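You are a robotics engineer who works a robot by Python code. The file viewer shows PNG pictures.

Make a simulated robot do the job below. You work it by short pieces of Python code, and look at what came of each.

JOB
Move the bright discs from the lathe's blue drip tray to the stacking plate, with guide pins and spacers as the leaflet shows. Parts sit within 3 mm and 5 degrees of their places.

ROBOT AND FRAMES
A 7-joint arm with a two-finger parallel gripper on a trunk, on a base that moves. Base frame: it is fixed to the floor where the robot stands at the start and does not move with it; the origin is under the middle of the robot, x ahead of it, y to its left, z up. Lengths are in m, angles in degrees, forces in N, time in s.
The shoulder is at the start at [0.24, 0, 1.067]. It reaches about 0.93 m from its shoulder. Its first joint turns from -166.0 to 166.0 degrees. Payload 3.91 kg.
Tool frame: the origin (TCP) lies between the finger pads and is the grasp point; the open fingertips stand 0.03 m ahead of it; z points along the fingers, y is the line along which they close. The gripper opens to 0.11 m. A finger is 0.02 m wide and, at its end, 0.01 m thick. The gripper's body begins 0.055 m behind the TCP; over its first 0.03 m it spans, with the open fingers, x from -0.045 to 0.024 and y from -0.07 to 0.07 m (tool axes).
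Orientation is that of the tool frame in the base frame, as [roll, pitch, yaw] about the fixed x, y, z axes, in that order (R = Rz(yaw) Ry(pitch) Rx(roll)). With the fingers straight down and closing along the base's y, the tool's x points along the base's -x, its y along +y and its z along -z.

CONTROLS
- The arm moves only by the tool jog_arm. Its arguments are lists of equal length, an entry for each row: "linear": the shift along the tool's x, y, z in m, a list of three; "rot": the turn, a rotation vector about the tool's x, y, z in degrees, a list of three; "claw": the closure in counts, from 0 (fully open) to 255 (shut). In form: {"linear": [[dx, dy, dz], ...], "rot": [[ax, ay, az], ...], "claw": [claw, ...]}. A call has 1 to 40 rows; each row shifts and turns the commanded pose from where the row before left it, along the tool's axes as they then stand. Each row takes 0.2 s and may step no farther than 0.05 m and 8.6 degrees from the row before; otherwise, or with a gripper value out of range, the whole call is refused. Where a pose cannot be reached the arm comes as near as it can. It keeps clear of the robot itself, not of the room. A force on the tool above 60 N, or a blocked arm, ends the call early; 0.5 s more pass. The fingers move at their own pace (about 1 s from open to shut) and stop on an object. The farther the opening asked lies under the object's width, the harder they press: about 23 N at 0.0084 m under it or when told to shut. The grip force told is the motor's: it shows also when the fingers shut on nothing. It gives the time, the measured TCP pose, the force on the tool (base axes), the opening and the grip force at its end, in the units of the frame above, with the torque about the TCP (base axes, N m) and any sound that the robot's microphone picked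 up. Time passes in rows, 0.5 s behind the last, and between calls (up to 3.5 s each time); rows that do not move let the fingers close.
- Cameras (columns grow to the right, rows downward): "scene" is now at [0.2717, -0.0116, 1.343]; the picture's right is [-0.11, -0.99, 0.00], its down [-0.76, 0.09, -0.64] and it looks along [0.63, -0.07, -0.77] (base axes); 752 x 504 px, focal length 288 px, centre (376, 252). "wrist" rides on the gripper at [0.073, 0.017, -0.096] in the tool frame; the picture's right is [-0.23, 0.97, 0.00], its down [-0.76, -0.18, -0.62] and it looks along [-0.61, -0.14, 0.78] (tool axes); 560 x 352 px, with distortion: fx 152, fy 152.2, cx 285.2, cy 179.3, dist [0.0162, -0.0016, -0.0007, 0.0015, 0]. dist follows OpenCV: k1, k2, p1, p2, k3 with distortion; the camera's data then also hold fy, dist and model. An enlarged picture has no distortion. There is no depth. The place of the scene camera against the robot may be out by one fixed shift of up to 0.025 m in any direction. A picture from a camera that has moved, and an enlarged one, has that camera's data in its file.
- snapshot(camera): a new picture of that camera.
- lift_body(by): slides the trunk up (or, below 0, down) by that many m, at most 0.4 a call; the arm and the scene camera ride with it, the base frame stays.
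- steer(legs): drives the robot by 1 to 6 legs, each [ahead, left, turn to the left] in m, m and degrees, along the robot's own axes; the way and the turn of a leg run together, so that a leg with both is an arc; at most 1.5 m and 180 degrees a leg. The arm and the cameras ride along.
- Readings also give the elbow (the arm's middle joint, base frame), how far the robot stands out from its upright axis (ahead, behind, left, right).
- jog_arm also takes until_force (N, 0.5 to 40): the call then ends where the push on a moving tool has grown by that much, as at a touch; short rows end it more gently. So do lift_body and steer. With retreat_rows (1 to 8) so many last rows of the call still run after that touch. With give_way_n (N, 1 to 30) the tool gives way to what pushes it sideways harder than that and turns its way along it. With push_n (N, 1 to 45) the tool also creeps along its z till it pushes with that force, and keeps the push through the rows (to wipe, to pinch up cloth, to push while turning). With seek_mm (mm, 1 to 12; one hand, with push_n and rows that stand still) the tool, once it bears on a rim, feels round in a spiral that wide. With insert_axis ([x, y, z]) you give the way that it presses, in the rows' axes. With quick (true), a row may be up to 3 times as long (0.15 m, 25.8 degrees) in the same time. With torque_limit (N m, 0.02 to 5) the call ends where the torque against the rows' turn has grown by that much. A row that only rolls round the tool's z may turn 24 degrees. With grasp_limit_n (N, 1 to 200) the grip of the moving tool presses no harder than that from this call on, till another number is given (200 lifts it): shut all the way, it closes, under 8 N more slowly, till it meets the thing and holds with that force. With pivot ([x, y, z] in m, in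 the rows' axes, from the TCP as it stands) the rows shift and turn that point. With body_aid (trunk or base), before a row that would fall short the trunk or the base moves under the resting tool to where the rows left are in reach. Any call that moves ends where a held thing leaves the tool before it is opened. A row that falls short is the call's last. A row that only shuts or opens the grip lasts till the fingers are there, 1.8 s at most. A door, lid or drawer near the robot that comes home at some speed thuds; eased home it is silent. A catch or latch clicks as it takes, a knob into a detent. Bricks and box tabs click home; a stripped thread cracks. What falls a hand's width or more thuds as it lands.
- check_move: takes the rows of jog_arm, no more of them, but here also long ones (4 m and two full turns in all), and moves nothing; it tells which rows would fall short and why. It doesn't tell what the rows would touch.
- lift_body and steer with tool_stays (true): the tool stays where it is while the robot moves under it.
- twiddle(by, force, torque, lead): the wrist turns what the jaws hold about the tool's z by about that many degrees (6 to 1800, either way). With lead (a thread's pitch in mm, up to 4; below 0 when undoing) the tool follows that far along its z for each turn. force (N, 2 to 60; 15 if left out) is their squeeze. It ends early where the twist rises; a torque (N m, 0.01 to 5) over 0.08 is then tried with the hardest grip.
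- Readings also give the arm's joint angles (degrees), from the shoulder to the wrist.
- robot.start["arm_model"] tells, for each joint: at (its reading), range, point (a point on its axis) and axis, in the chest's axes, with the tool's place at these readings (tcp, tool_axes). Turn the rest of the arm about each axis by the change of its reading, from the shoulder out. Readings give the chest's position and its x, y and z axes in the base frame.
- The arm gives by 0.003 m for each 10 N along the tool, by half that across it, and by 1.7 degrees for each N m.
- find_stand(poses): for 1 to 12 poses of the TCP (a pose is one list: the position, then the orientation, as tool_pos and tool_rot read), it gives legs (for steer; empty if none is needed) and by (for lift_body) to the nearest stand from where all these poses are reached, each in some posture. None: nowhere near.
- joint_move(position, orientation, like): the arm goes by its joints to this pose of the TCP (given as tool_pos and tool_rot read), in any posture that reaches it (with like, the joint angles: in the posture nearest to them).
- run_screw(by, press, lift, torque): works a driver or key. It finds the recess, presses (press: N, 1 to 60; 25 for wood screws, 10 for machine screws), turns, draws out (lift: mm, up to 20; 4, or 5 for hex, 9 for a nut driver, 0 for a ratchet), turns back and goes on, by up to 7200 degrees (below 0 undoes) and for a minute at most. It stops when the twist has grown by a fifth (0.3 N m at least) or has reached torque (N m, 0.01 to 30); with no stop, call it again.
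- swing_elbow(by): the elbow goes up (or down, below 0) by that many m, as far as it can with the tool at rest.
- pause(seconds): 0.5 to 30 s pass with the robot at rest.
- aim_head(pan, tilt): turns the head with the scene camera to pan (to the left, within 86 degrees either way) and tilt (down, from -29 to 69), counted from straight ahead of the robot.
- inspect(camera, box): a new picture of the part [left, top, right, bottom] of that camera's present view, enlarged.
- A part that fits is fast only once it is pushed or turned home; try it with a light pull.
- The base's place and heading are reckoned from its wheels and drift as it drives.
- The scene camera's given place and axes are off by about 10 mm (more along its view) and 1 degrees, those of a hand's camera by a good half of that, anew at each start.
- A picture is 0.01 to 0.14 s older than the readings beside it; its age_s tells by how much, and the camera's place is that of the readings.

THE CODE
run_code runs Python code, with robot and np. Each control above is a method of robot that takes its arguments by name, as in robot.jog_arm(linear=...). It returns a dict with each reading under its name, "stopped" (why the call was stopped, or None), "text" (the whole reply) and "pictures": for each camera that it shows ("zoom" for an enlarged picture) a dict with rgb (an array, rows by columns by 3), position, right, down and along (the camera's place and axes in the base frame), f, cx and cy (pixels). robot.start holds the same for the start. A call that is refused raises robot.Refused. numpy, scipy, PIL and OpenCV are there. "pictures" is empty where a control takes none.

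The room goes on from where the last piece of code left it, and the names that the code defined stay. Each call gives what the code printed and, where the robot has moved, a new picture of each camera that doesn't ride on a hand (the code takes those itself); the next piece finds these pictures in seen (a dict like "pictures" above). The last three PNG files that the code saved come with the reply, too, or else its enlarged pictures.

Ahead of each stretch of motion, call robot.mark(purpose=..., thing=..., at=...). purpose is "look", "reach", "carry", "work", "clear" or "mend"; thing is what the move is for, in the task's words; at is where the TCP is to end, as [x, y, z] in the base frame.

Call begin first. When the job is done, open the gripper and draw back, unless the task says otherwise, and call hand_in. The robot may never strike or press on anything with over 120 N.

Request:
begin()

```text
The code runs in /workdir/runs/start0.
t: 0.0
tool_pos: [0.3976, -0.3849, 1.1355]
tool_rot: [-179.9, 0.1, 179.9]
wrist_force: [-0.1, -0.1, 0.4]
wrist_torque: [0.0, 0.03, -0.01]
grip_width: 0.1101
gripper_force: 0.1
joint angles: [7.6, 116.0, 66.8, 104.1, 58.2, 103.6, 58.9]
elbow: [0.551, -0.0749, 1.2352]
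trunk travel left (down, up): [-0.582, 0.1]
robot x, y, heading: [-0.0038, 0.0001, 0.2]
stands out: [0.626, 0.34, 0.34, 0.456]
chest position: [0.1395, 0.0006, 1.0677]
chest axes: [[1.0, 0.0, 0.0], [0.0, 1.0, 0.0], [0.0, 0.0, 1.0]]
head pan, tilt: [-6.5, 50.3]
at 0 s; pictures: scene
```

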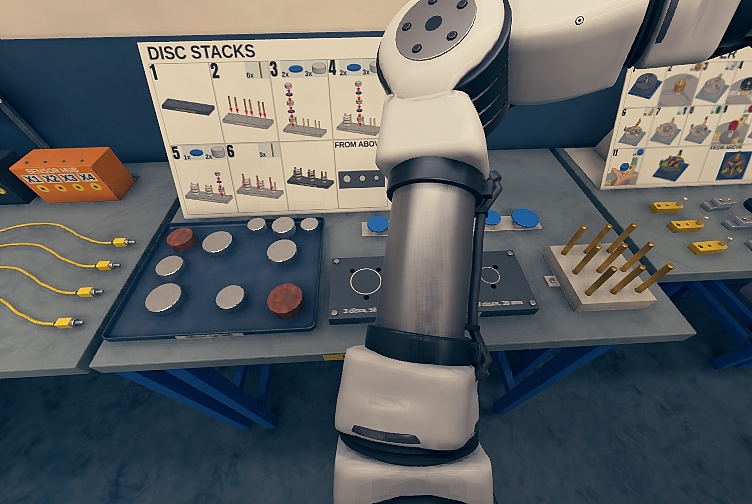

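```python
from PIL import Image
import json
print(robot.start.keys())
print({k:v for k,v in robot.start.items() if k not in('pictures',)})
def sv(p,name):
    Image.fromarray(np.asarray(p['rgb']).astype(np.uint8)).save(name)
r=robot.inspect(camera='scene',box=[130,30,400,220]); sv(r['pictures']['zoom'],'a.png')
print({k:v for k,v in r['pictures']['zoom'].items() if k!='rgb'}, r['pictures']['zoom']['rgb'].shape)
r=robot.inspect(camera='scene',box=[90,190,340,350]); sv(r['pictures']['zoom'],'b.png')
r=robot.snapshot(camera='wrist'); sv(r['pictures']['wrist'],'c.png')
print({k:v for k,v in r['pictures']['wrist'].items() if k!='rgb'})
```

```text
dict_keys(['stopped', 'text', 't', 'tool_pos', 'tool_rot', 'wrist_force', 'wrist_torque', 'grip_width', 'gripper_force', 'joint angles', 'elbow', 'trunk travel left (down, up)', 'robot x, y, heading', 'stands out', 'chest position', 'chest axes', 'head pan, tilt', 'pictures', 'arm_model'])
{'stopped': None, 'text': 't: 0.0\ntool_pos: [0.3976, -0.3849, 1.1355]\ntool_rot: [-179.9, 0.1, 179.9]\nwrist_force: [-0.1, -0.1, 0.4]\nwrist_torque: [0.0, 0.03, -0.01]\ngrip_width: 0.1101\ngripper_force: 0.1\njoint angles: [7.6, 116.0, 66.8, 104.1, 58.2, 103.6, 58.9]\nelbow: [0.551, -0.0749, 1.2352]\ntrunk travel left (down, up): [-0.582, 0.1]\nrobot x, y, heading: [-0.0038, 0.0001, 0.2]\nstands out: [0.626, 0.34, 0.34, 0.456]\nchest position: [0.1395, 0.0006, 1.0677]\nchest axes: [[1.0, 0.0, 0.0], [0.0, 1.0, 0.0], [0.0, 0.0, 1.0]]\nhead pan, tilt: [-6.5, 50.3]', 't': 0.0, 'tool_pos': [0.3976, -0.3849, 1.1355], 'tool_rot': [-179.9, 0.1, 179.9], 'wrist_force': [-0.1, -0.1, 0.4], 'wrist_torque': [0.0, 0.03, -0.01], 'grip_width': 0.1101, 'gripper_force': 0.1, 'joint angles': [7.6, 116.0, 66.8, 104.1, 58.2, 103.6, 58.9], 'elbow': [0.551, -0.0749, 1.2352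], 'trunk travel left (down, up)': [-0.582, 0.1], 'robot x, y, heading': [-0.0038, 0.0001, 0.2], 'stands out': [0.626, 0.34, 0.34, 0.456], 'chest position': [0.1395, 0.0006, 1.0677], 'chest axes': [[1.0, 0.0, 0.0], [0.0, 1.0, 0.0], [0.0, 0.0, 1.0]], 'head pan, tilt': [-6.5, 50.3], 'arm_model': {'at': [7.61, 116.04, 66.79, 104.13, 58.2, 103.62, 58.92], 'range': [[-164.0, 164.0], [-66.0, 124.0], [-147.0, 147.0], [2.0, 147.0], [-164.0, 164.0], [-115.0, 115.0], [-172.0, 172.0]], 'point': [[0.1, 0.0, 0.1], [0.1, 0.0, 0.0], [0.1962, -0.0129, 0.0474], [0.4102, -0.0742, 0.1706], [0.3804, -0.1818, 0.2158], [0.2575, -0.3855, 0.2736], [0.2575, -0.3855, 0.2036]], 'axis': [[0.0, 0.0, -1.0], [-0.1325, -0.9912, 0.0], [0.8905, -0.1191, 0.4391], [0.3478, -0.4441, -0.8258], [-0.5018, -0.8321, 0.2361], [0.8563, -0.5164, 0.0002], [-0.0002, -0.0007, -1.0]], 'slides': [False, False, False, False, False, False, False], 'tcp': [0.2575, -0.3856, 0.0686], 'tool_axes': [[-1.0, 0.0002, 0.0002], [0.0002, 1.0, -0.0007], [-0.0002, -0.0007, -1.0]]}}
{'position': array([ 0.2717, -0.0116,  1.343 ]), 'right': array([-0.1136, -0.9935,  0.    ]), 'down': array([-0.7642,  0.0874, -0.6391]), 'along': array([ 0.6349, -0.0726, -0.7692]), 'f': 765.3, 'cx': 670.4, 'cy': 588.9, 'age_s': 0.114} (504, 752, 3)
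{'position': array([ 0.3239, -0.367 ,  1.2332]), 'right': array([ 2.262e-01,  9.741e-01, -1.000e-04]), 'down': array([ 0.7606, -0.1766,  0.6248]), 'along': array([ 0.6085, -0.1414, -0.7809]), 'f': 152.0, 'cx': 285.2, 'cy': 179.3, 'fy': 152.2, 'dist': array([ 0.0162, -0.0016, -0.0007,  0.0015,  0.    ]), 'model': 'radial', 'age_s': 0.093}
at 0 s; pictures: a.png, b.png, c.png
```

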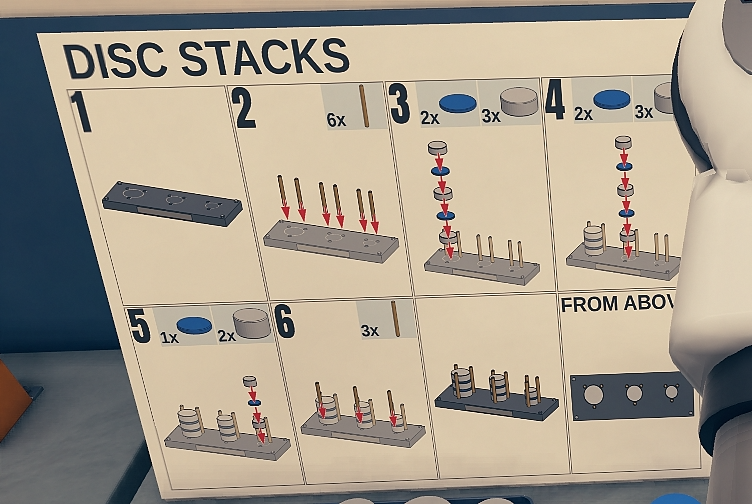

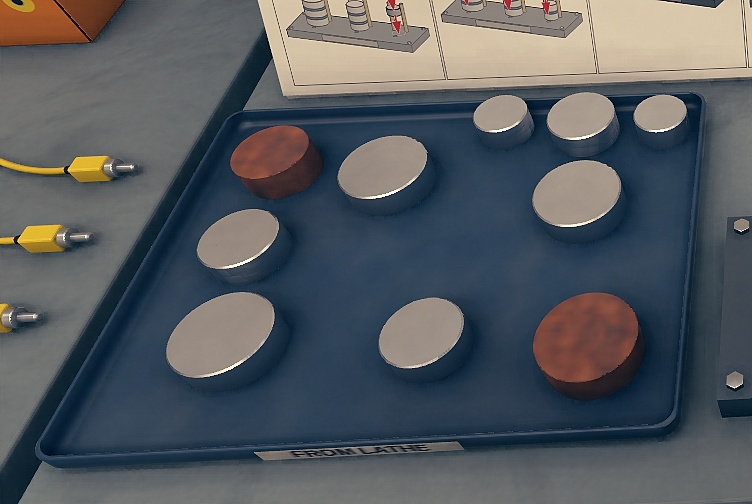

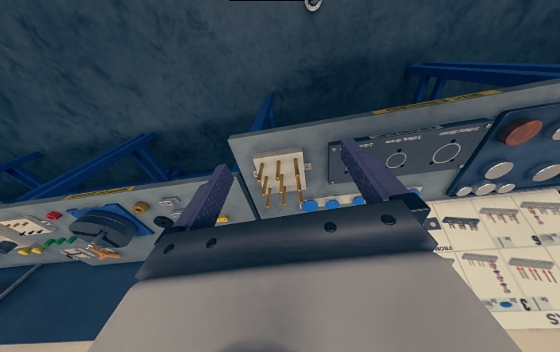

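```python
r=robot.inspect(camera='scene',box=[205,52,335,140]); sv(r['pictures']['zoom'],'a.png')
r=robot.inspect(camera='scene',box=[160,135,290,220]); sv(r['pictures']['zoom'],'b.png')
r=robot.inspect(camera='scene',box=[275,135,400,220]); sv(r['pictures']['zoom'],'c.png')
```

```text
at 0 s; pictures: a.png, b.png, c.png
```

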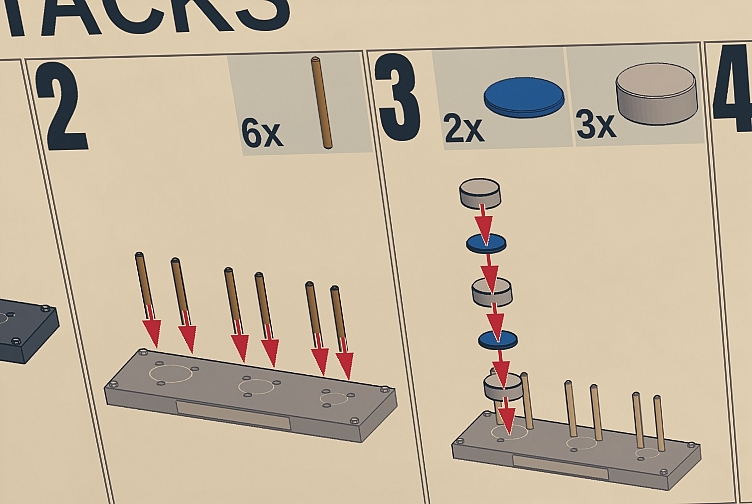

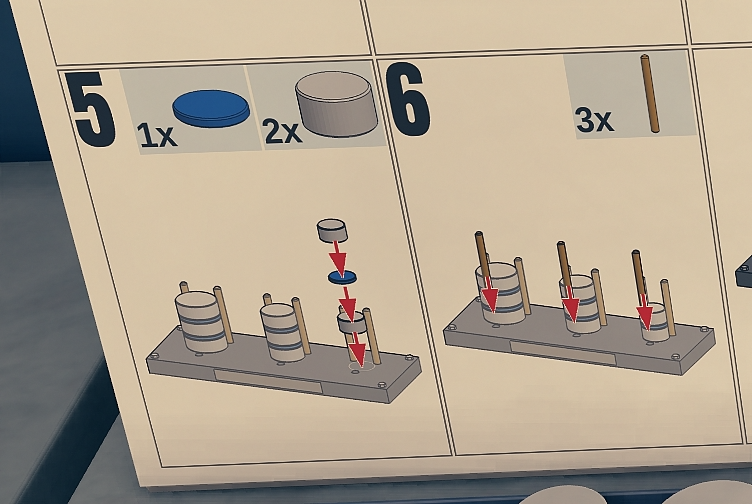

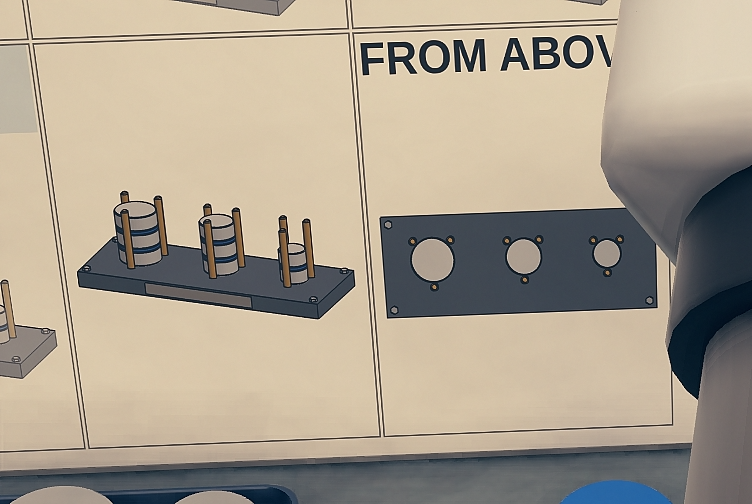

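```python
r=robot.inspect(camera='scene',box=[530,205,690,325]); sv(r['pictures']['zoom'],'a.png')
r=robot.inspect(camera='scene',box=[320,200,560,360]); sv(r['pictures']['zoom'],'b.png')
r=robot.inspect(camera='wrist',box=[230,100,500,250]); sv(r['pictures']['zoom'],'c.png')
```

```text
at 0 s; pictures: a.png, b.png, c.png
```

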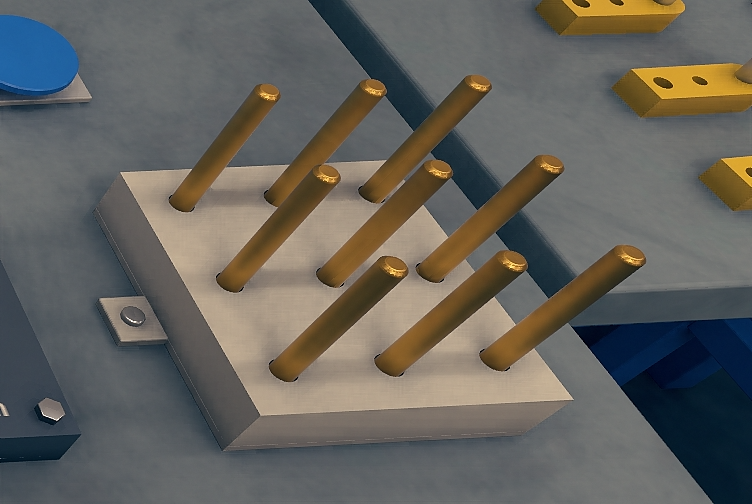

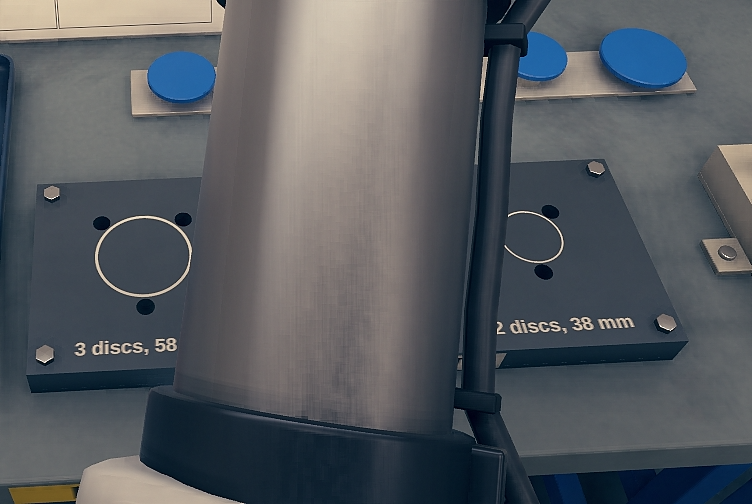

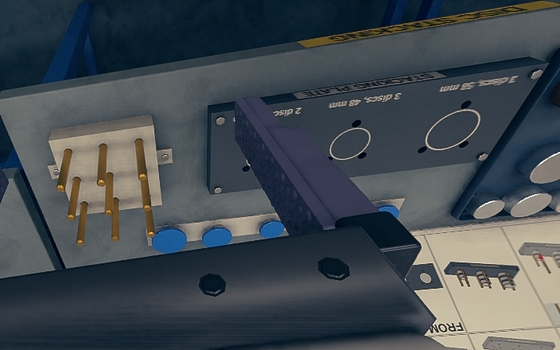

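```python
import cv2, pickle
from scipy.spatial.transform import Rotation as Rot
from scipy.optimize import least_squares
np.set_printoptions(precision=4,suppress=True,linewidth=150)
def Rm(rpy): return Rot.from_euler('xyz',rpy,degrees=True).as_matrix()
def ray(p,u,v):
    if 'dist' in p and p.get('dist') is not None and np.any(p['dist']):
        K=np.array([[p['f'],0,p['cx']],[0,p.get('fy',p['f']),p['cy']],[0,0,1]])
        x,y=cv2.undistortPoints(np.array([[[u,v]]],float),K,np.array(p['dist'])).ravel()
    else:
        x=(u-p['cx'])/p['f']; y=(v-p['cy'])/p.get('fy',p['f'])
    d=np.array(p['along'])+x*np.array(p['right'])+y*np.array(p['down'])
    return np.array(p['position']),d/np.linalg.norm(d)
def onz(p,u,v,z):
    o,d=ray(p,u,v); return o+d*(z-o[2])/d[2]
def tri(rs):
    A=np.zeros((3,3));b=np.zeros(3)
    for o,d in rs:
        M=np.eye(3)-np.outer(d,d);A+=M;b+=M@o
    X=np.linalg.solve(A,b)
    return X,[np.linalg.norm(np.cross(X-o,d)) for o,d in rs]
def zoom(cam,box,name=None):
    r=robot.inspect(camera=cam,box=[int(b) for b in box]); p=r['pictures']['zoom']
    if name: sv(p,name)
    return p
r=robot.inspect(camera='wrist',box=[240,135,333,215]); print(r.keys(), r['text'])
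w0a=r['pictures']['zoom']; sv(w0a,'a.png')
w0b=zoom('wrist',[320,110,500,210],'b.png')
s0a=zoom('scene',[530,205,690,325]); s0b=zoom('scene',[320,200,560,360]); s0c=zoom('scene',[90,190,340,350])
print({k:v for k,v in w0a.items() if k!='rgb'},w0a['rgb'].shape)
print({k:v for k,v in w0b.items() if k!='rgb'},w0b['rgb'].shape)
w0c=zoom('wrist',[440,90,560,210],'c.png')
```

```text
dict_keys(['stopped', 'text', '4.39 times; it has an f, cx and cy of its own', 'pictures']) 4.39 times; it has an f, cx and cy of its own
{'position': array([ 0.3239, -0.367 ,  1.2332]), 'right': array([ 0.2262,  0.9741, -0.0001]), 'down': array([ 0.7606, -0.1766,  0.6248]), 'along': array([ 0.6085, -0.1414, -0.7809]), 'f': 667.0, 'cx': 274.5, 'cy': 193.6, 'age_s': 0.093} (350, 560, 3)
{'position': array([ 0.3239, -0.367 ,  1.2332]), 'right': array([ 0.2262,  0.9741, -0.0001]), 'down': array([ 0.7606, -0.1766,  0.6248]), 'along': array([ 0.6085, -0.1414, -0.7809]), 'f': 489.8, 'cx': -111.5, 'cy': 236.5, 'age_s': 0.093} (350, 560, 3)
at 0 s; pictures: a.png, b.png, c.png
```

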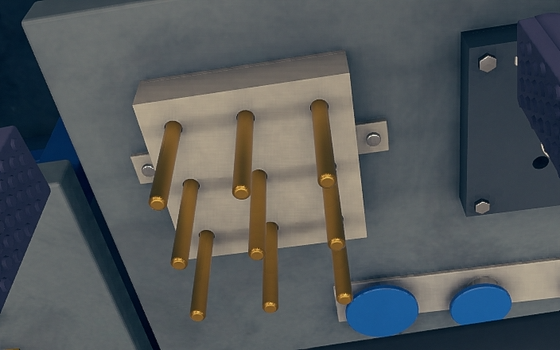

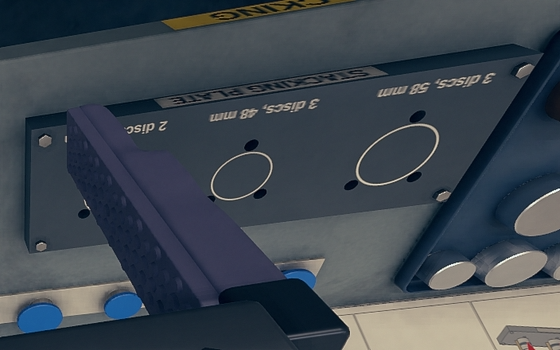

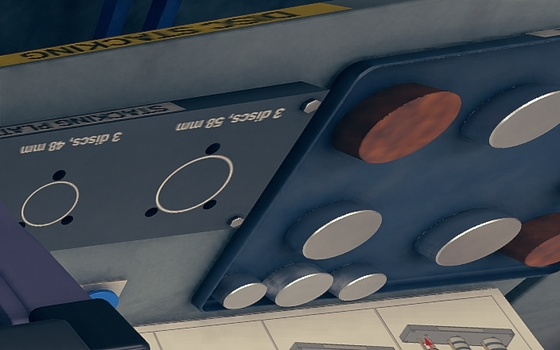

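```python
S=[(267,92),(373,87),(478,82),(326,173),(437,168),(549,163),(393,266),(512,260),(630,254)]
W=[(345,297),(271,307),(198,316),(337,243),(257,254),(179,264),(327,180),(241,192),(158,203)]
for s,w in zip(S,W):
    print('top',*tri([ray(s0a,*s),ray(w0a,*w)]))
for s,w in zip([(283,371),(389,365),(495,359)],[(319,107),(245,118),(172,128)]):
    print('base',*tri([ray(s0a,*s),ray(w0a,*w)]))
for s,w in zip([(52,193),(44,353),(596,168),(666,322),(101,223),(183,219),(146,306)],[(443,196),(525,70),(41,246),(45,141),(414,176),(350,185),(419,116)]):
    print('plate',*tri([ray(s0b,*s),ray(w0b,*w)]))
for s,w in zip([(588,335),(576,192),(659,113),(580,116),(500,114),(383,168),(421,332)],[(415,127),(343,234),(244,295),(304,289),(362,286),(478,241),(530,120)]):
    print('disc',*tri([ray(s0c,*s),ray(w0c,*w)]))
```

```text
top [ 0.566  -0.388   1.0085] [np.float64(0.003004686648129557), np.float64(0.0030046866481296575)]
top [ 0.5586 -0.4233  1.0144] [np.float64(0.0028812405501474707), np.float64(0.002881240550147366)]
top [ 0.5514 -0.4572  1.0199] [np.float64(0.002548670806237128), np.float64(0.0025486708062372136)]
top [ 0.5254 -0.3852  1.0102] [np.float64(0.004950184827864514), np.float64(0.004950184827864579)]
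top [ 0.5188 -0.4204  1.0158] [np.float64(0.004878212384140315), np.float64(0.004878212384140416)]
top [ 0.5114 -0.4534  1.0222] [np.float64(0.004597018983795157), np.float64(0.0045970189837953096)]
top [ 0.4854 -0.3829  1.0113] [np.float64(0.007416041806565371), np.float64(0.007416041806565297)]
top [ 0.4789 -0.4174  1.0178] [np.float64(0.007177637387724029), np.float64(0.007177637387724103)]
top [ 0.4719 -0.4492  1.0248] [np.float64(0.006789409288204438), np.float64(0.006789409288204653)]
base [ 0.4881 -0.3837  0.9438] [np.float64(0.010258731769615155), np.float64(0.010258731769615328)]
base [ 0.4825 -0.4197  0.9501] [np.float64(0.010023634242636808), np.float64(0.01002363424263681)]
base [ 0.4767 -0.4544  0.9566] [np.float64(0.009582681749169536), np.float64(0.009582681749169377)]
plate [0.6385 0.0253 0.8942] [np.float64(0.008583120590754308), np.float64(0.00858312059075465)]
plate [0.5304 0.0329 0.893 ] [np.float64(0.011842946676806318), np.float64(0.011842946676806068)]
plate [ 0.5922 -0.3038  0.9263] [np.float64(0.006429949786045518), np.float64(0.006429949786045451)]
plate [ 0.4918 -0.298   0.927 ] [np.float64(0.011019278887661037), np.float64(0.011019278887661191)]
plate [ 0.6129 -0.0042  0.8926] [np.float64(0.008769963480272881), np.float64(0.008769963480272909)]
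plate [ 0.6072 -0.0548  0.8966] [np.float64(0.008759899780216905), np.float64(0.008759899780216806)]
plate [ 0.5511 -0.0264  0.896 ] [np.float64(0.01086396353322262), np.float64(0.010863963533222538)]
disc [0.5691 0.12   0.8922] [np.float64(0.0107120157830975), np.float64(0.010712015783097436)]
disc [0.6875 0.1403 0.8841] [np.float64(0.007108222752145489), np.float64(0.00710822275214538)]
disc [0.7542 0.0848 0.8868] [np.float64(0.005178798766331147), np.float64(0.005178798766331052)]
disc [0.7615 0.1444 0.8839] [np.float64(0.00568077680600688), np.float64(0.005680776806006851)]
disc [0.7753 0.2065 0.8797] [np.float64(0.005873535287293615), np.float64(0.005873535287293757)]
disc [0.7357 0.2855 0.8748] [np.float64(0.007676334747048301), np.float64(0.007676334747048224)]
disc [0.5949 0.2295 0.8752] [np.float64(0.011487030791727157), np.float64(0.011487030791727347)]
at 0 s; pictures: none, as the robot has not moved
```

```python
import time
t=time.time()
for box in ([250,140,300,172],[250,140,330,190],[250,140,343,198],[0,0,93,58]):
    r=robot.inspect(camera='wrist',box=box); p=r['pictures']['zoom']; print(box,r['text'],p['f'],p['cx'],p['cy'],p['rgb'].shape,time.time()-t)
for box in ([530,205,655,289],[530,205,600,250]):
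    r=robot.inspect(camera='scene',box=box); p=r['pictures']['zoom']; print(box,r['text'],p['f'],p['cx'],p['cy'],p['rgb'].shape,time.time()-t)
print([m for m in dir(robot) if not m.startswith('_')])
```

```text
[250, 140, 300, 172] 10.95 times; it has an f, cx and cy of its own 1665.0 391.6 429.4 (350, 560, 3) 1.0320706367492676
[250, 140, 330, 190] 7.01 times; it has an f, cx and cy of its own 1065.1 246.6 274.8 (350, 560, 3) 1.8710970878601074
[250, 140, 343, 198] 6.03 times; it has an f, cx and cy of its own 917.0 212.4 236.9 (350, 560, 3) 2.610973834991455
[0, 0, 93, 58] 6.17 times; it has an f, cx and cy of its own 937.8 1710.4 1070.0 (350, 560, 3) 3.1936569213867188
[530, 205, 655, 289] 6.00 times; it has an f, cx and cy of its own 1731.1 -923.0 282.0 (504, 752, 3) 4.073685169219971
[530, 205, 600, 250] 10.74 times; it has an f, cx and cy of its own 3099.5 -1654.4 515.2 (504, 752, 3) 4.841783285140991
['Refused', 'start']
at 0 s; pictures: 020_zoom.png, 021_zoom.png, 022_zoom.png
```

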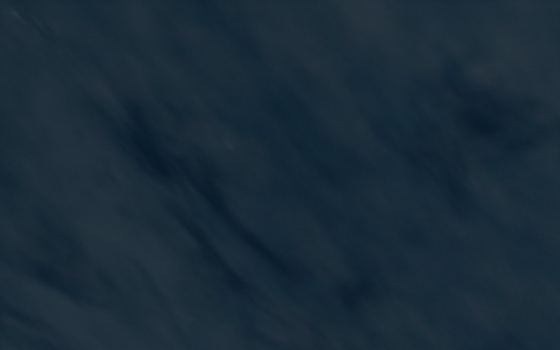

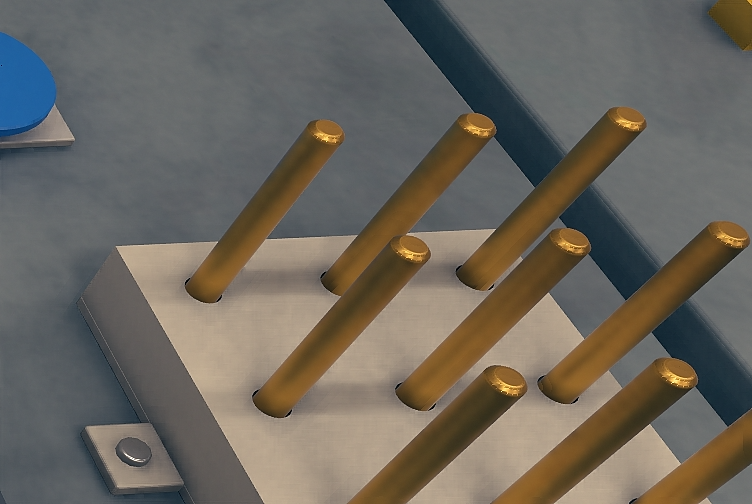

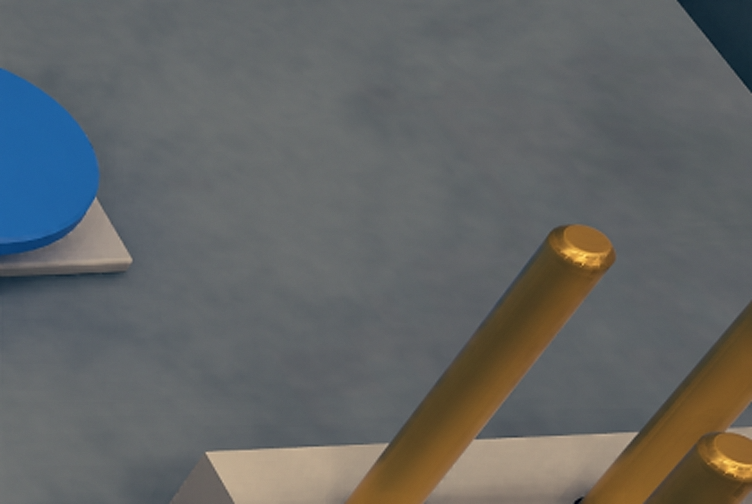

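```python
from PIL import ImageDraw
V={}
last=robot.start
class View: pass
def grab(name,cam,region=None,mag=6):
    s=robot.snapshot(camera=cam); p=s['pictures'][cam]
    v=View(); v.name=name; v.cam=cam; v.raw=p['rgb']
    v.pos=np.array(p['position'],float)
    R=np.array([p['right'],p['down'],p['along']],float).T
    U,_,Vt=np.linalg.svd(R); v.R=U@Vt
    v.read={k:last[k] for k in last if k not in('pictures','text','arm_model')}
    v.tp=np.array(last['tool_pos']); v.tR=Rm(last['tool_rot'])
    H,W=p['rgb'].shape[:2]
    v.F=p['f']*6; v.cx=W*3.0; v.cy=H*3.0
    v.img=np.zeros((H*6,W*6,3),np.uint8)
    # low-res base
    uu,vv=np.meshgrid(np.arange(W*6,dtype=np.float32),np.arange(H*6,dtype=np.float32))
    x=(uu-v.cx)/v.F; y=(vv-v.cy)/v.F
    if 'dist' in p:
        k1,k2,p1,p2,k3=p['dist']; r2=x*x+y*y; g=1+k1*r2+k2*r2*r2
        x,y=x*g+2*p1*x*y+p2*(r2+2*x*x), y*g+p1*(r2+2*y*y)+2*p2*x*y
    v.img=cv2.remap(p['rgb'].astype(np.uint8),(x*p['f']+p['cx']).astype(np.float32),(y*p.get('fy',p['f'])+p['cy']).astype(np.float32),cv2.INTER_CUBIC)
    v.p={k:p[k] for k in p if k!='rgb'}
    V[name]=v
    if region is not None: fill(v,region,mag)
    return v
def fill(v,region,mag=6):
    H,W=v.raw.shape[:2]
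    tw,th=int(W/mag),int(H/mag)
    l,t,r_,b=[int(a) for a in region]; l=max(l,0);t=max(t,0);r_=min(r_,W);b=min(b,H)
    nx=max(1,int(np.ceil((r_-l-tw)/(tw*0.9)))+1); ny=max(1,int(np.ceil((b-t-th)/(th*0.88)))+1)
    xs=np.linspace(l,r_-tw,nx) if nx>1 else [(l+r_-tw)/2]; ys=np.linspace(t,b-th,ny) if ny>1 else [(t+b-th)/2]
    for y0 in ys:
        for x0 in xs:
            x0=int(np.clip(x0,0,W-tw)); y0=int(np.clip(y0,0,H-th))
            z=robot.inspect(camera=v.cam,box=[x0,y0,x0+tw,y0+th])['pictures']['zoom']
            s=v.F/z['f']
            M=np.array([[s,0,v.cx-s*z['cx']],[0,s,v.cy-s*z['cy']]])
            im=z['rgb'].astype(np.uint8); h,w=im.shape[:2]
            X0=max(0,int(np.ceil(M[0,2]+2*s)));Y0=max(0,int(np.ceil(M[1,2]+2*s)));X1=min(W*6,int(M[0,2]+s*(w-3)));Y1=min(H*6,int(M[1,2]+s*(h-3)))
            if X1<=X0 or Y1<=Y0: continue
            M[0,2]-=X0;M[1,2]-=Y0
            v.img[Y0:Y1,X0:X1]=cv2.warpAffine(im,M,(X1-X0,Y1-Y0),flags=cv2.INTER_CUBIC)
def show(v,box,name,scale=None,marks=(),curves=(),gamma=1.0):
    l,t,r_,b=[int(a) for a in box]; l=max(l,0);t=max(t,0)
    im=v.img[t:b,l:r_]
    if gamma!=1: im=(255*(im/255.)**gamma).astype(np.uint8)
    if scale is None: scale=min(1300/im.shape[1],1000/im.shape[0])
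    im=cv2.resize(im,None,fx=scale,fy=scale,interpolation=cv2.INTER_CUBIC if scale>1 else cv2.INTER_AREA)
    I=Image.fromarray(im); d=ImageDraw.Draw(I)
    f=lambda u,w:((u-l+.5)*scale-.5,(w-t+.5)*scale-.5)
    st=[s for s in(10,20,50,100,200,500) if s*scale>=55][0]
    for u in range((l//st+1)*st,r_,st):
        x,_=f(u,0); d.line([x,0,x,8],fill=(255,255,0)); d.text((x+2,8),str(u),fill=(255,255,0))
    for w in range((t//st+1)*st,b,st):
        _,y=f(0,w); d.line([0,y,8,y],fill=(255,255,0)); d.text((10,y-5),str(w),fill=(255,255,0))
    for m in marks:
        x,y=f(m[0],m[1]); d.line([x-5,y,x+5,y],fill=(255,0,0)); d.line([x,y-5,x,y+5],fill=(255,0,0))
        if len(m)>2: d.text((x+5,y+3),str(m[2]),fill=(0,255,0))
    for c in curves:
        for q in c:
            x,y=f(*q); d.point([x,y],fill=(0,255,0)); d.point([x+1,y],fill=(0,255,0))
    I.save(name)
t=time.time()
s0=grab('s0','scene',[90,190,690,360])
w0=grab('w0','wrist',[235,100,560,225])
print(time.time()-t)
show(s0,[540,1140,2300,2160],'a.png'); show(s0,[2700,1140,4150,2160],'b.png'); show(w0,[1380,560,3360,1400],'c.png')
```

```text
31.235843181610107
at 0 s; pictures: a.png, b.png, c.png
```

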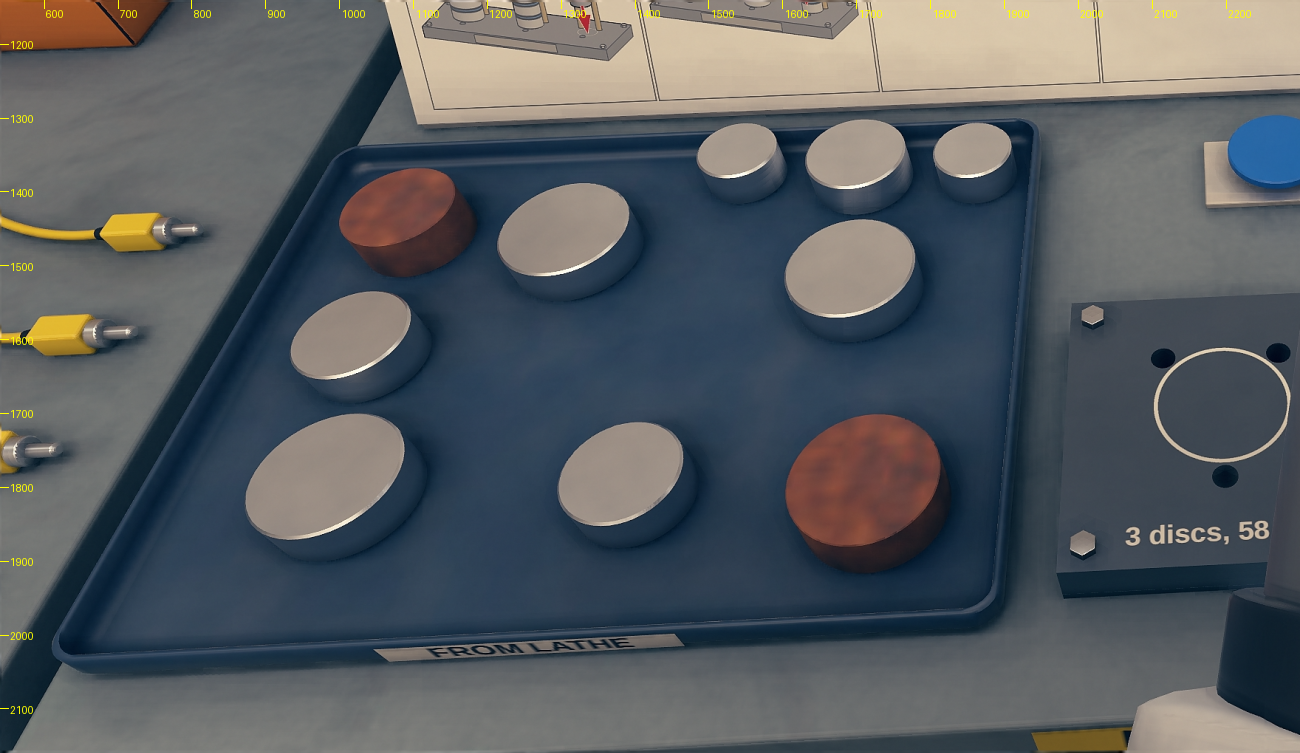

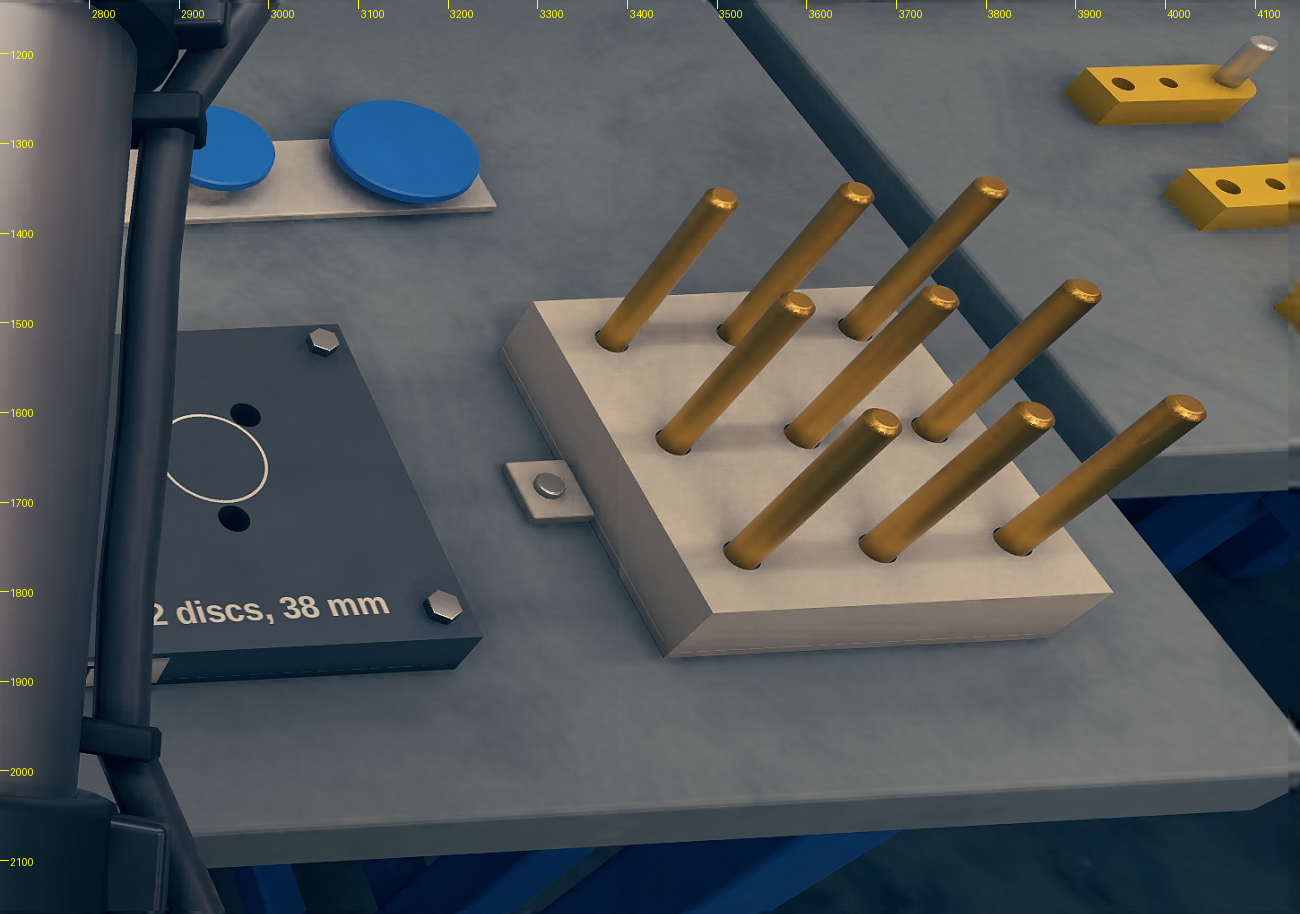

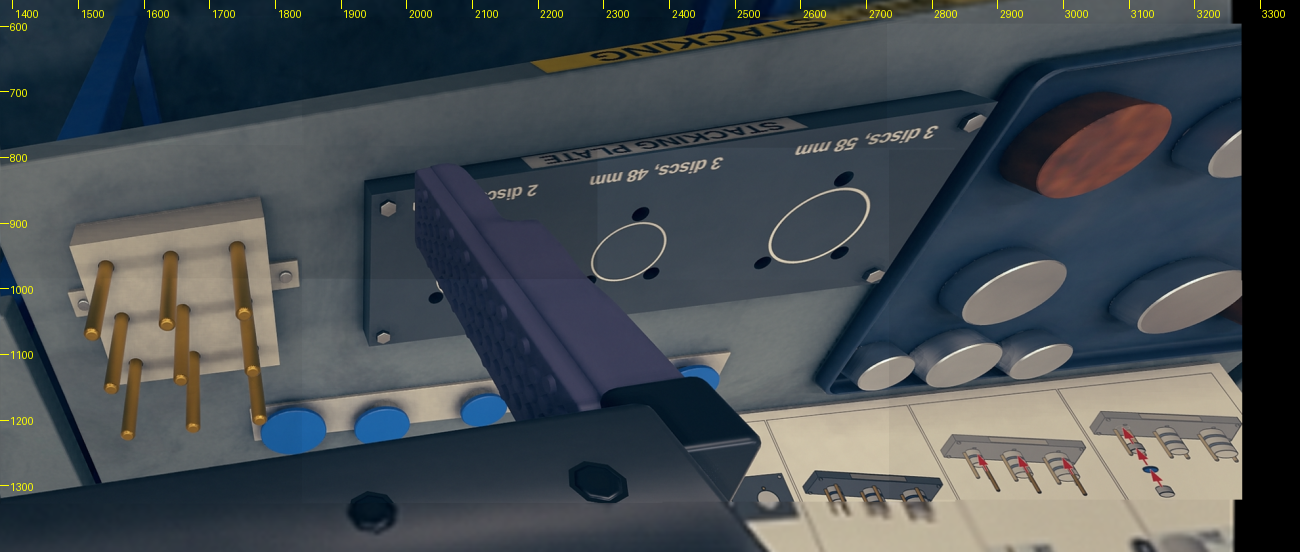

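```python
def z2m(v,z,u,w):
    s=v.F/z['f']; return (v.cx+s*(u-z['cx']), v.cy+s*(w-z['cy']))
OBS=[]  # (view, id, u, v, sigma)
def add(v,id,uv,sig=2.0):
    global OBS
    OBS=[o for o in OBS if not(o[0]==v.name and o[1]==id)]
    OBS.append((v.name,id,float(uv[0]),float(uv[1]),sig))
for i,(s,w) in enumerate(zip(S,W)):
    add(s0,f'top{i}',z2m(s0,s0a,s[0],s[1]-1)); add(w0,f'top{i}',z2m(w0,w0a,*w))
for i,s,w in zip([6,7,8],[(283,371),(389,365),(495,359)],[(319,107),(245,118),(172,128)]):
    add(s0,f'base{i}',z2m(s0,s0a,*s),3); add(w0,f'base{i}',z2m(w0,w0a,*w),3)
for id,s,w in zip(['boltFL','boltNL','boltFR','boltNR','hAL','hAR','hAN'],[(52,193),(44,353),(596,168),(666,322),(101,223),(183,219),(146,306)],[(443,196),(525,70),(41,246),(45,141),(414,176),(350,185),(419,116)]):
    add(s0,id,z2m(s0,s0b,*s)); add(w0,id,z2m(w0,w0b,*w))
add(s0,'hCR',z2m(s0,s0b,550,211)); add(w0,'hCR',z2m(w0,w0b,84,213))
for i,(s,w) in enumerate(zip([(576,192),(659,113),(580,116),(500,114)],[(343,234),(244,295),(304,289),(362,286)])):
    add(s0,f'disc{i}',z2m(s0,s0c,*s),3); add(w0,f'disc{i}',z2m(w0,w0c,*w),3)
CAL={'wrist':np.zeros(6),'scene':np.zeros(6)}
DV={}
def pose(v,cal=None,dv=None):
    c=(cal or CAL)[v.cam]
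    R=v.R@Rot.from_rotvec(c[3:]).as_matrix(); o=v.pos+v.R@c[:3]
    d=(DV if dv is None else dv).get(v.name)
    if d is not None:
        o=o+d[:3]; R=Rot.from_rotvec(d[3:]).as_matrix()@R
    return o,R
def proj(v,X,cal=None,dv=None):
    o,R=pose(v,cal,dv); q=(np.asarray(X)-o)@R
    return np.stack([v.cx+v.F*q[...,0]/q[...,2],v.cy+v.F*q[...,1]/q[...,2]],-1)
def vray(v,u,w):
    o,R=pose(v); d=R@np.array([(u-v.cx)/v.F,(w-v.cy)/v.F,1]); return o,d/np.linalg.norm(d)
def vz(v,u,w,z):
    o,d=vray(v,u,w); return o+d*(z-o[2])/d[2]
P={}
def bundle(extra=None,verbose=True,vs=(0.0003,0.0008)):
    global CAL,P,DV
    ids=sorted({o[1] for o in OBS if sum(1 for q in OBS if q[1]==o[1])>1})
    for i in ids:
        if i not in P: P[i]=tri([vray(V[o[0]],o[2],o[3]) for o in OBS if o[1]==i])[0]
    obs=[o for o in OBS if o[1] in ids]; vn=sorted({o[0] for o in obs})
    def unpack(x):
        cal={'wrist':x[:6],'scene':x[6:12]}; dv={n:x[12+6*k:18+6*k] for k,n in enumerate(vn)}
        b=12+6*len(vn); pts={i:x[b+3*k:b+3*k+3] for k,i in enumerate(ids)}; return cal,dv,pts
    def f(x,split=False):
        cal,dv,pts=unpack(x); r=[]
        for n in vn:
            oo=[o for o in obs if o[0]==n]
            r.append(((proj(V[n],np.array([pts[o[1]] for o in oo]),cal,dv)-np.array([o[2:4] for o in oo]))/np.array([o[4] for o in oo])[:,None]).ravel())
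        if split: return r
        r+= [x[:3]/0.005,x[3:6]/0.008,x[6:9]/0.02,x[9:12]/0.015]
        for n in vn: r+=[dv[n][:3]/vs[0],dv[n][3:]/vs[1]]
        for pre,sg in (('top',0.0003),('base',0.0003),('bolt',0.0003),('h',0.0002),('disc',0.001)):
            zs=np.array([pts[i][2] for i in ids if i.startswith(pre)])
            if len(zs)>1: r.append((zs-zs.mean())/sg)
        for k in range(9):
            if f'base{k}' in pts and f'top{k}' in pts: r.append((pts[f'base{k}']-pts[f'top{k}'])[:2]/0.001)
        if extra: r.append(np.array(extra(pts,cal)))
        return np.concatenate(r)
    x0=np.concatenate([CAL['wrist'],CAL['scene']]+[DV.get(n,np.zeros(6)) for n in vn]+[P[i] for i in ids])
    s=least_squares(f,x0,loss='soft_l1',f_scale=2,x_scale=0.001)
    CAL,dv,pts=unpack(s.x); P.update(pts); DV.update(dv)
    sd=np.sqrt(np.diag(np.linalg.inv(s.jac.T@s.jac))); cs,_,ps=unpack(sd)
    print('cost',s.cost,'n',len(s.fun))
    for c in CAL: print(c,CAL[c][:3]*1000,np.degrees(CAL[c][3:]),'sd',cs[c][:3]*1000,np.degrees(cs[c][3:]))
    for n,r in zip(vn,f(s.x,True)):
        oo=[o for o in obs if o[0]==n]; e=r.reshape(-1,2)*np.array([o[4] for o in oo])[:,None]; k=np.argmax(np.abs(e).max(1))
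        print(n,'rms px',np.sqrt((e**2).mean()).round(2),'worst',oo[k][1],e[k].round(1),'dv',(DV[n][:3]*1000).round(2),np.degrees(DV[n][3:]).round(3))
    if verbose:
        for i in ids: print(i,P[i],(ps[i]*1000).round(1))
bundle()
```

```text
cost 5.842394580296324 n 150
wrist [-0.6471 -0.7712 -1.8015] [-0.064   0.191   0.0239] sd [5.0095 4.8965 5.0728] [0.2921 0.3231 0.3501]
scene [ -7.2617 -13.2127  42.8171] [ 0.1515 -0.2564  0.2244] sd [20.2248  6.2016  8.453 ] [0.336  0.415  0.3671]
s0 rms px 0.49 worst disc0 [-0.9  1.4] dv [ 0.01  0.   -0.  ] [ 0.001 -0.001 -0.   ]
w0 rms px 0.67 worst hAN [-1.9 -0.4] dv [-0.01 -0.    0.  ] [ 0.001 -0.001  0.001]
base6 [ 0.524  -0.3864  0.903 ] [13.   5.8 20.4]
base7 [ 0.5216 -0.4297  0.903 ] [12.9  7.2 20.4]
base8 [ 0.5191 -0.4731  0.903 ] [12.8  9.2 20.4]
boltFL [0.6456 0.0288 0.8988] [20.  23.  20.6]
boltFR [ 0.6256 -0.2966  0.8988] [18.7  6.3 20.6]
boltNL [0.5404 0.0357 0.8988] [14.1 23.3 20.6]
boltNR [ 0.5205 -0.29    0.8988] [12.8  6.3 20.6]
disc0 [0.6865 0.1339 0.8962] [22.6 29.2 21. ]
disc1 [0.7537 0.0832 0.8956] [26.4 26.3 21. ]
disc2 [0.7571 0.1376 0.8958] [26.7 29.5 21. ]
disc3 [0.7659 0.1929 0.8957] [27.3 32.8 21. ]
hAL [0.6223 0.0013 0.8956] [18.6 21.4 20.8]
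hAN [ 0.5639 -0.0188  0.8956] [15.4 20.1 20.8]
hAR [ 0.6198 -0.0462  0.8956] [18.5 18.6 20.8]
hCR [ 0.5998 -0.2589  0.8956] [17.2  7.6 20.8]
top0 [ 0.6102 -0.3914  0.9729] [17.8  6.1 16.4]
top1 [ 0.608  -0.4348  0.9729] [17.7  7.6 16.5]
top2 [ 0.6057 -0.4782  0.9729] [17.6  9.6 16.5]
top3 [ 0.5673 -0.3888  0.9729] [15.4  5.9 16.4]
top4 [ 0.5651 -0.432   0.9729] [15.3  7.4 16.4]
top5 [ 0.5625 -0.4755  0.9729] [15.2  9.3 16.5]
top6 [ 0.5241 -0.3863  0.9729] [13.   5.8 16.4]
top7 [ 0.5216 -0.4296  0.9729] [12.9  7.2 16.4]
top8 [ 0.5191 -0.4727  0.9729] [12.8  9.2 16.5]
at 0 s; pictures: none, as the robot has not moved
```

```python
from scipy import ndimage as ndi
def vzs(v,uv,z):
    o,R=pose(v); uv=np.asarray(uv,float)
    d=np.c_[(uv[:,0]-v.cx)/v.F,(uv[:,1]-v.cy)/v.F,np.ones(len(uv))]@R.T
    return o+d*((z-o[2])/d[:,2])[:,None]
def fitcirc(xy,r=None):
    c=xy.mean(0); r0=np.linalg.norm(xy-c,axis=1).mean()
    f=(lambda x:np.linalg.norm(xy-x[:2],axis=1)-x[2]) if r is None else (lambda x:np.r_[np.linalg.norm(xy-x[:2],axis=1)-r,x[2]-r])
    s=least_squares(f,[c[0],c[1],r0],loss='cauchy',f_scale=0.0002,x_scale=0.001)
    return s.x,np.median(np.abs(s.fun))
def circ(c,r,n=120,a0=0,a1=360):
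    a=np.radians(np.linspace(a0,a1,n,endpoint=False)); return np.c_[c[0]+r*np.cos(a),c[1]+r*np.sin(a),np.full(n,c[2])]
def edges(v,c,r,w,chan,sign=-1,n=120,a0=0,a1=360,thr=0.3):
    # radial search for strongest edge; chan: rgb weights; sign -1: falls outward
    a=np.radians(np.linspace(a0,a1,n,endpoint=False)); rr=np.linspace(r-w,r+w,81)
    X=np.stack([c[0]+np.cos(a)[:,None]*rr,c[1]+np.sin(a)[:,None]*rr,np.full((n,81),c[2])],-1)
    uv=proj(v,X); g=cv2.remap(v.img,uv[...,0].astype(np.float32),uv[...,1].astype(np.float32),cv2.INTER_LINEAR).astype(float)@np.array(chan,float)
    sp=np.median(np.linalg.norm(uv[:,-1]-uv[:,0],axis=1))/80
    d=sign*ndi.gaussian_filter1d(g,max(1.0,1.0/sp),axis=1,order=1)
    k=d[:,3:-3].argmax(1)+3; i=np.arange(n); m=d[i,k]
    ok=m>thr*np.percentile(m,70)
    return uv[i,k][ok]
def findcirc(v,c,r,w,chan,sign=-1,fixr=False,**kw):
    c=np.array(c,float); r0=r
    for ww in (w,w/2,max(w/4,0.001)):
        uv=edges(v,c,r,ww,chan,sign,**kw); x,e=fitcirc(vzs(v,uv,c[2])[:,:2],r0 if fixr else None); c[:2]=x[:2]; r=x[2]
    return c,r,e,uv
sc=1760/1300
seeds={'A1':(325,476,.029),'A2':(564,229,.029),'A3':(850,266,.029),'B1':(620,474,.024),'B2':(351,335,.024),'B3':(856,153,.024),'C1':(737,151,.019),'C2':(972,150,.019)}
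cur=[];DU={}
for k,(a,b,r) in seeds.items():
    c=vz(s0,540+a*sc,1140+b*sc,0.895)
    c,rr,e,uv=findcirc(s0,c,r,0.006,[1,0,0]); cur.append(uv); DU[k]=uv
    print(k,c,round(rr*2000,2),round(e*1000,2),round(rr/r,4))
show(s0,[800,1250,2000,1950],'a.png',curves=cur)
show(w0,[1950,750,2500,1300],'b.png',gamma=0.7); show(w0,[1000,850,1550,1450],'c.png',gamma=0.7)
```

```text
A1 [0.6056 0.3241 0.895 ] 55.8 0.07 0.9621
A2 [0.7261 0.2632 0.895 ] 55.92 0.09 0.9641
A3 [0.6877 0.1335 0.895 ] 55.84 0.04 0.9628
B1 [0.5931 0.2113 0.895 ] 46.07 0.05 0.9598
B2 [0.6752 0.3377 0.895 ] 46.26 0.08 0.9638
B3 [0.7587 0.1377 0.895 ] 46.31 0.07 0.9648
C1 [0.7675 0.1936 0.895 ] 36.73 0.07 0.9666
C2 [0.7544 0.0831 0.895 ] 36.67 0.04 0.9651
at 0 s; pictures: a.png, b.png, c.png
```

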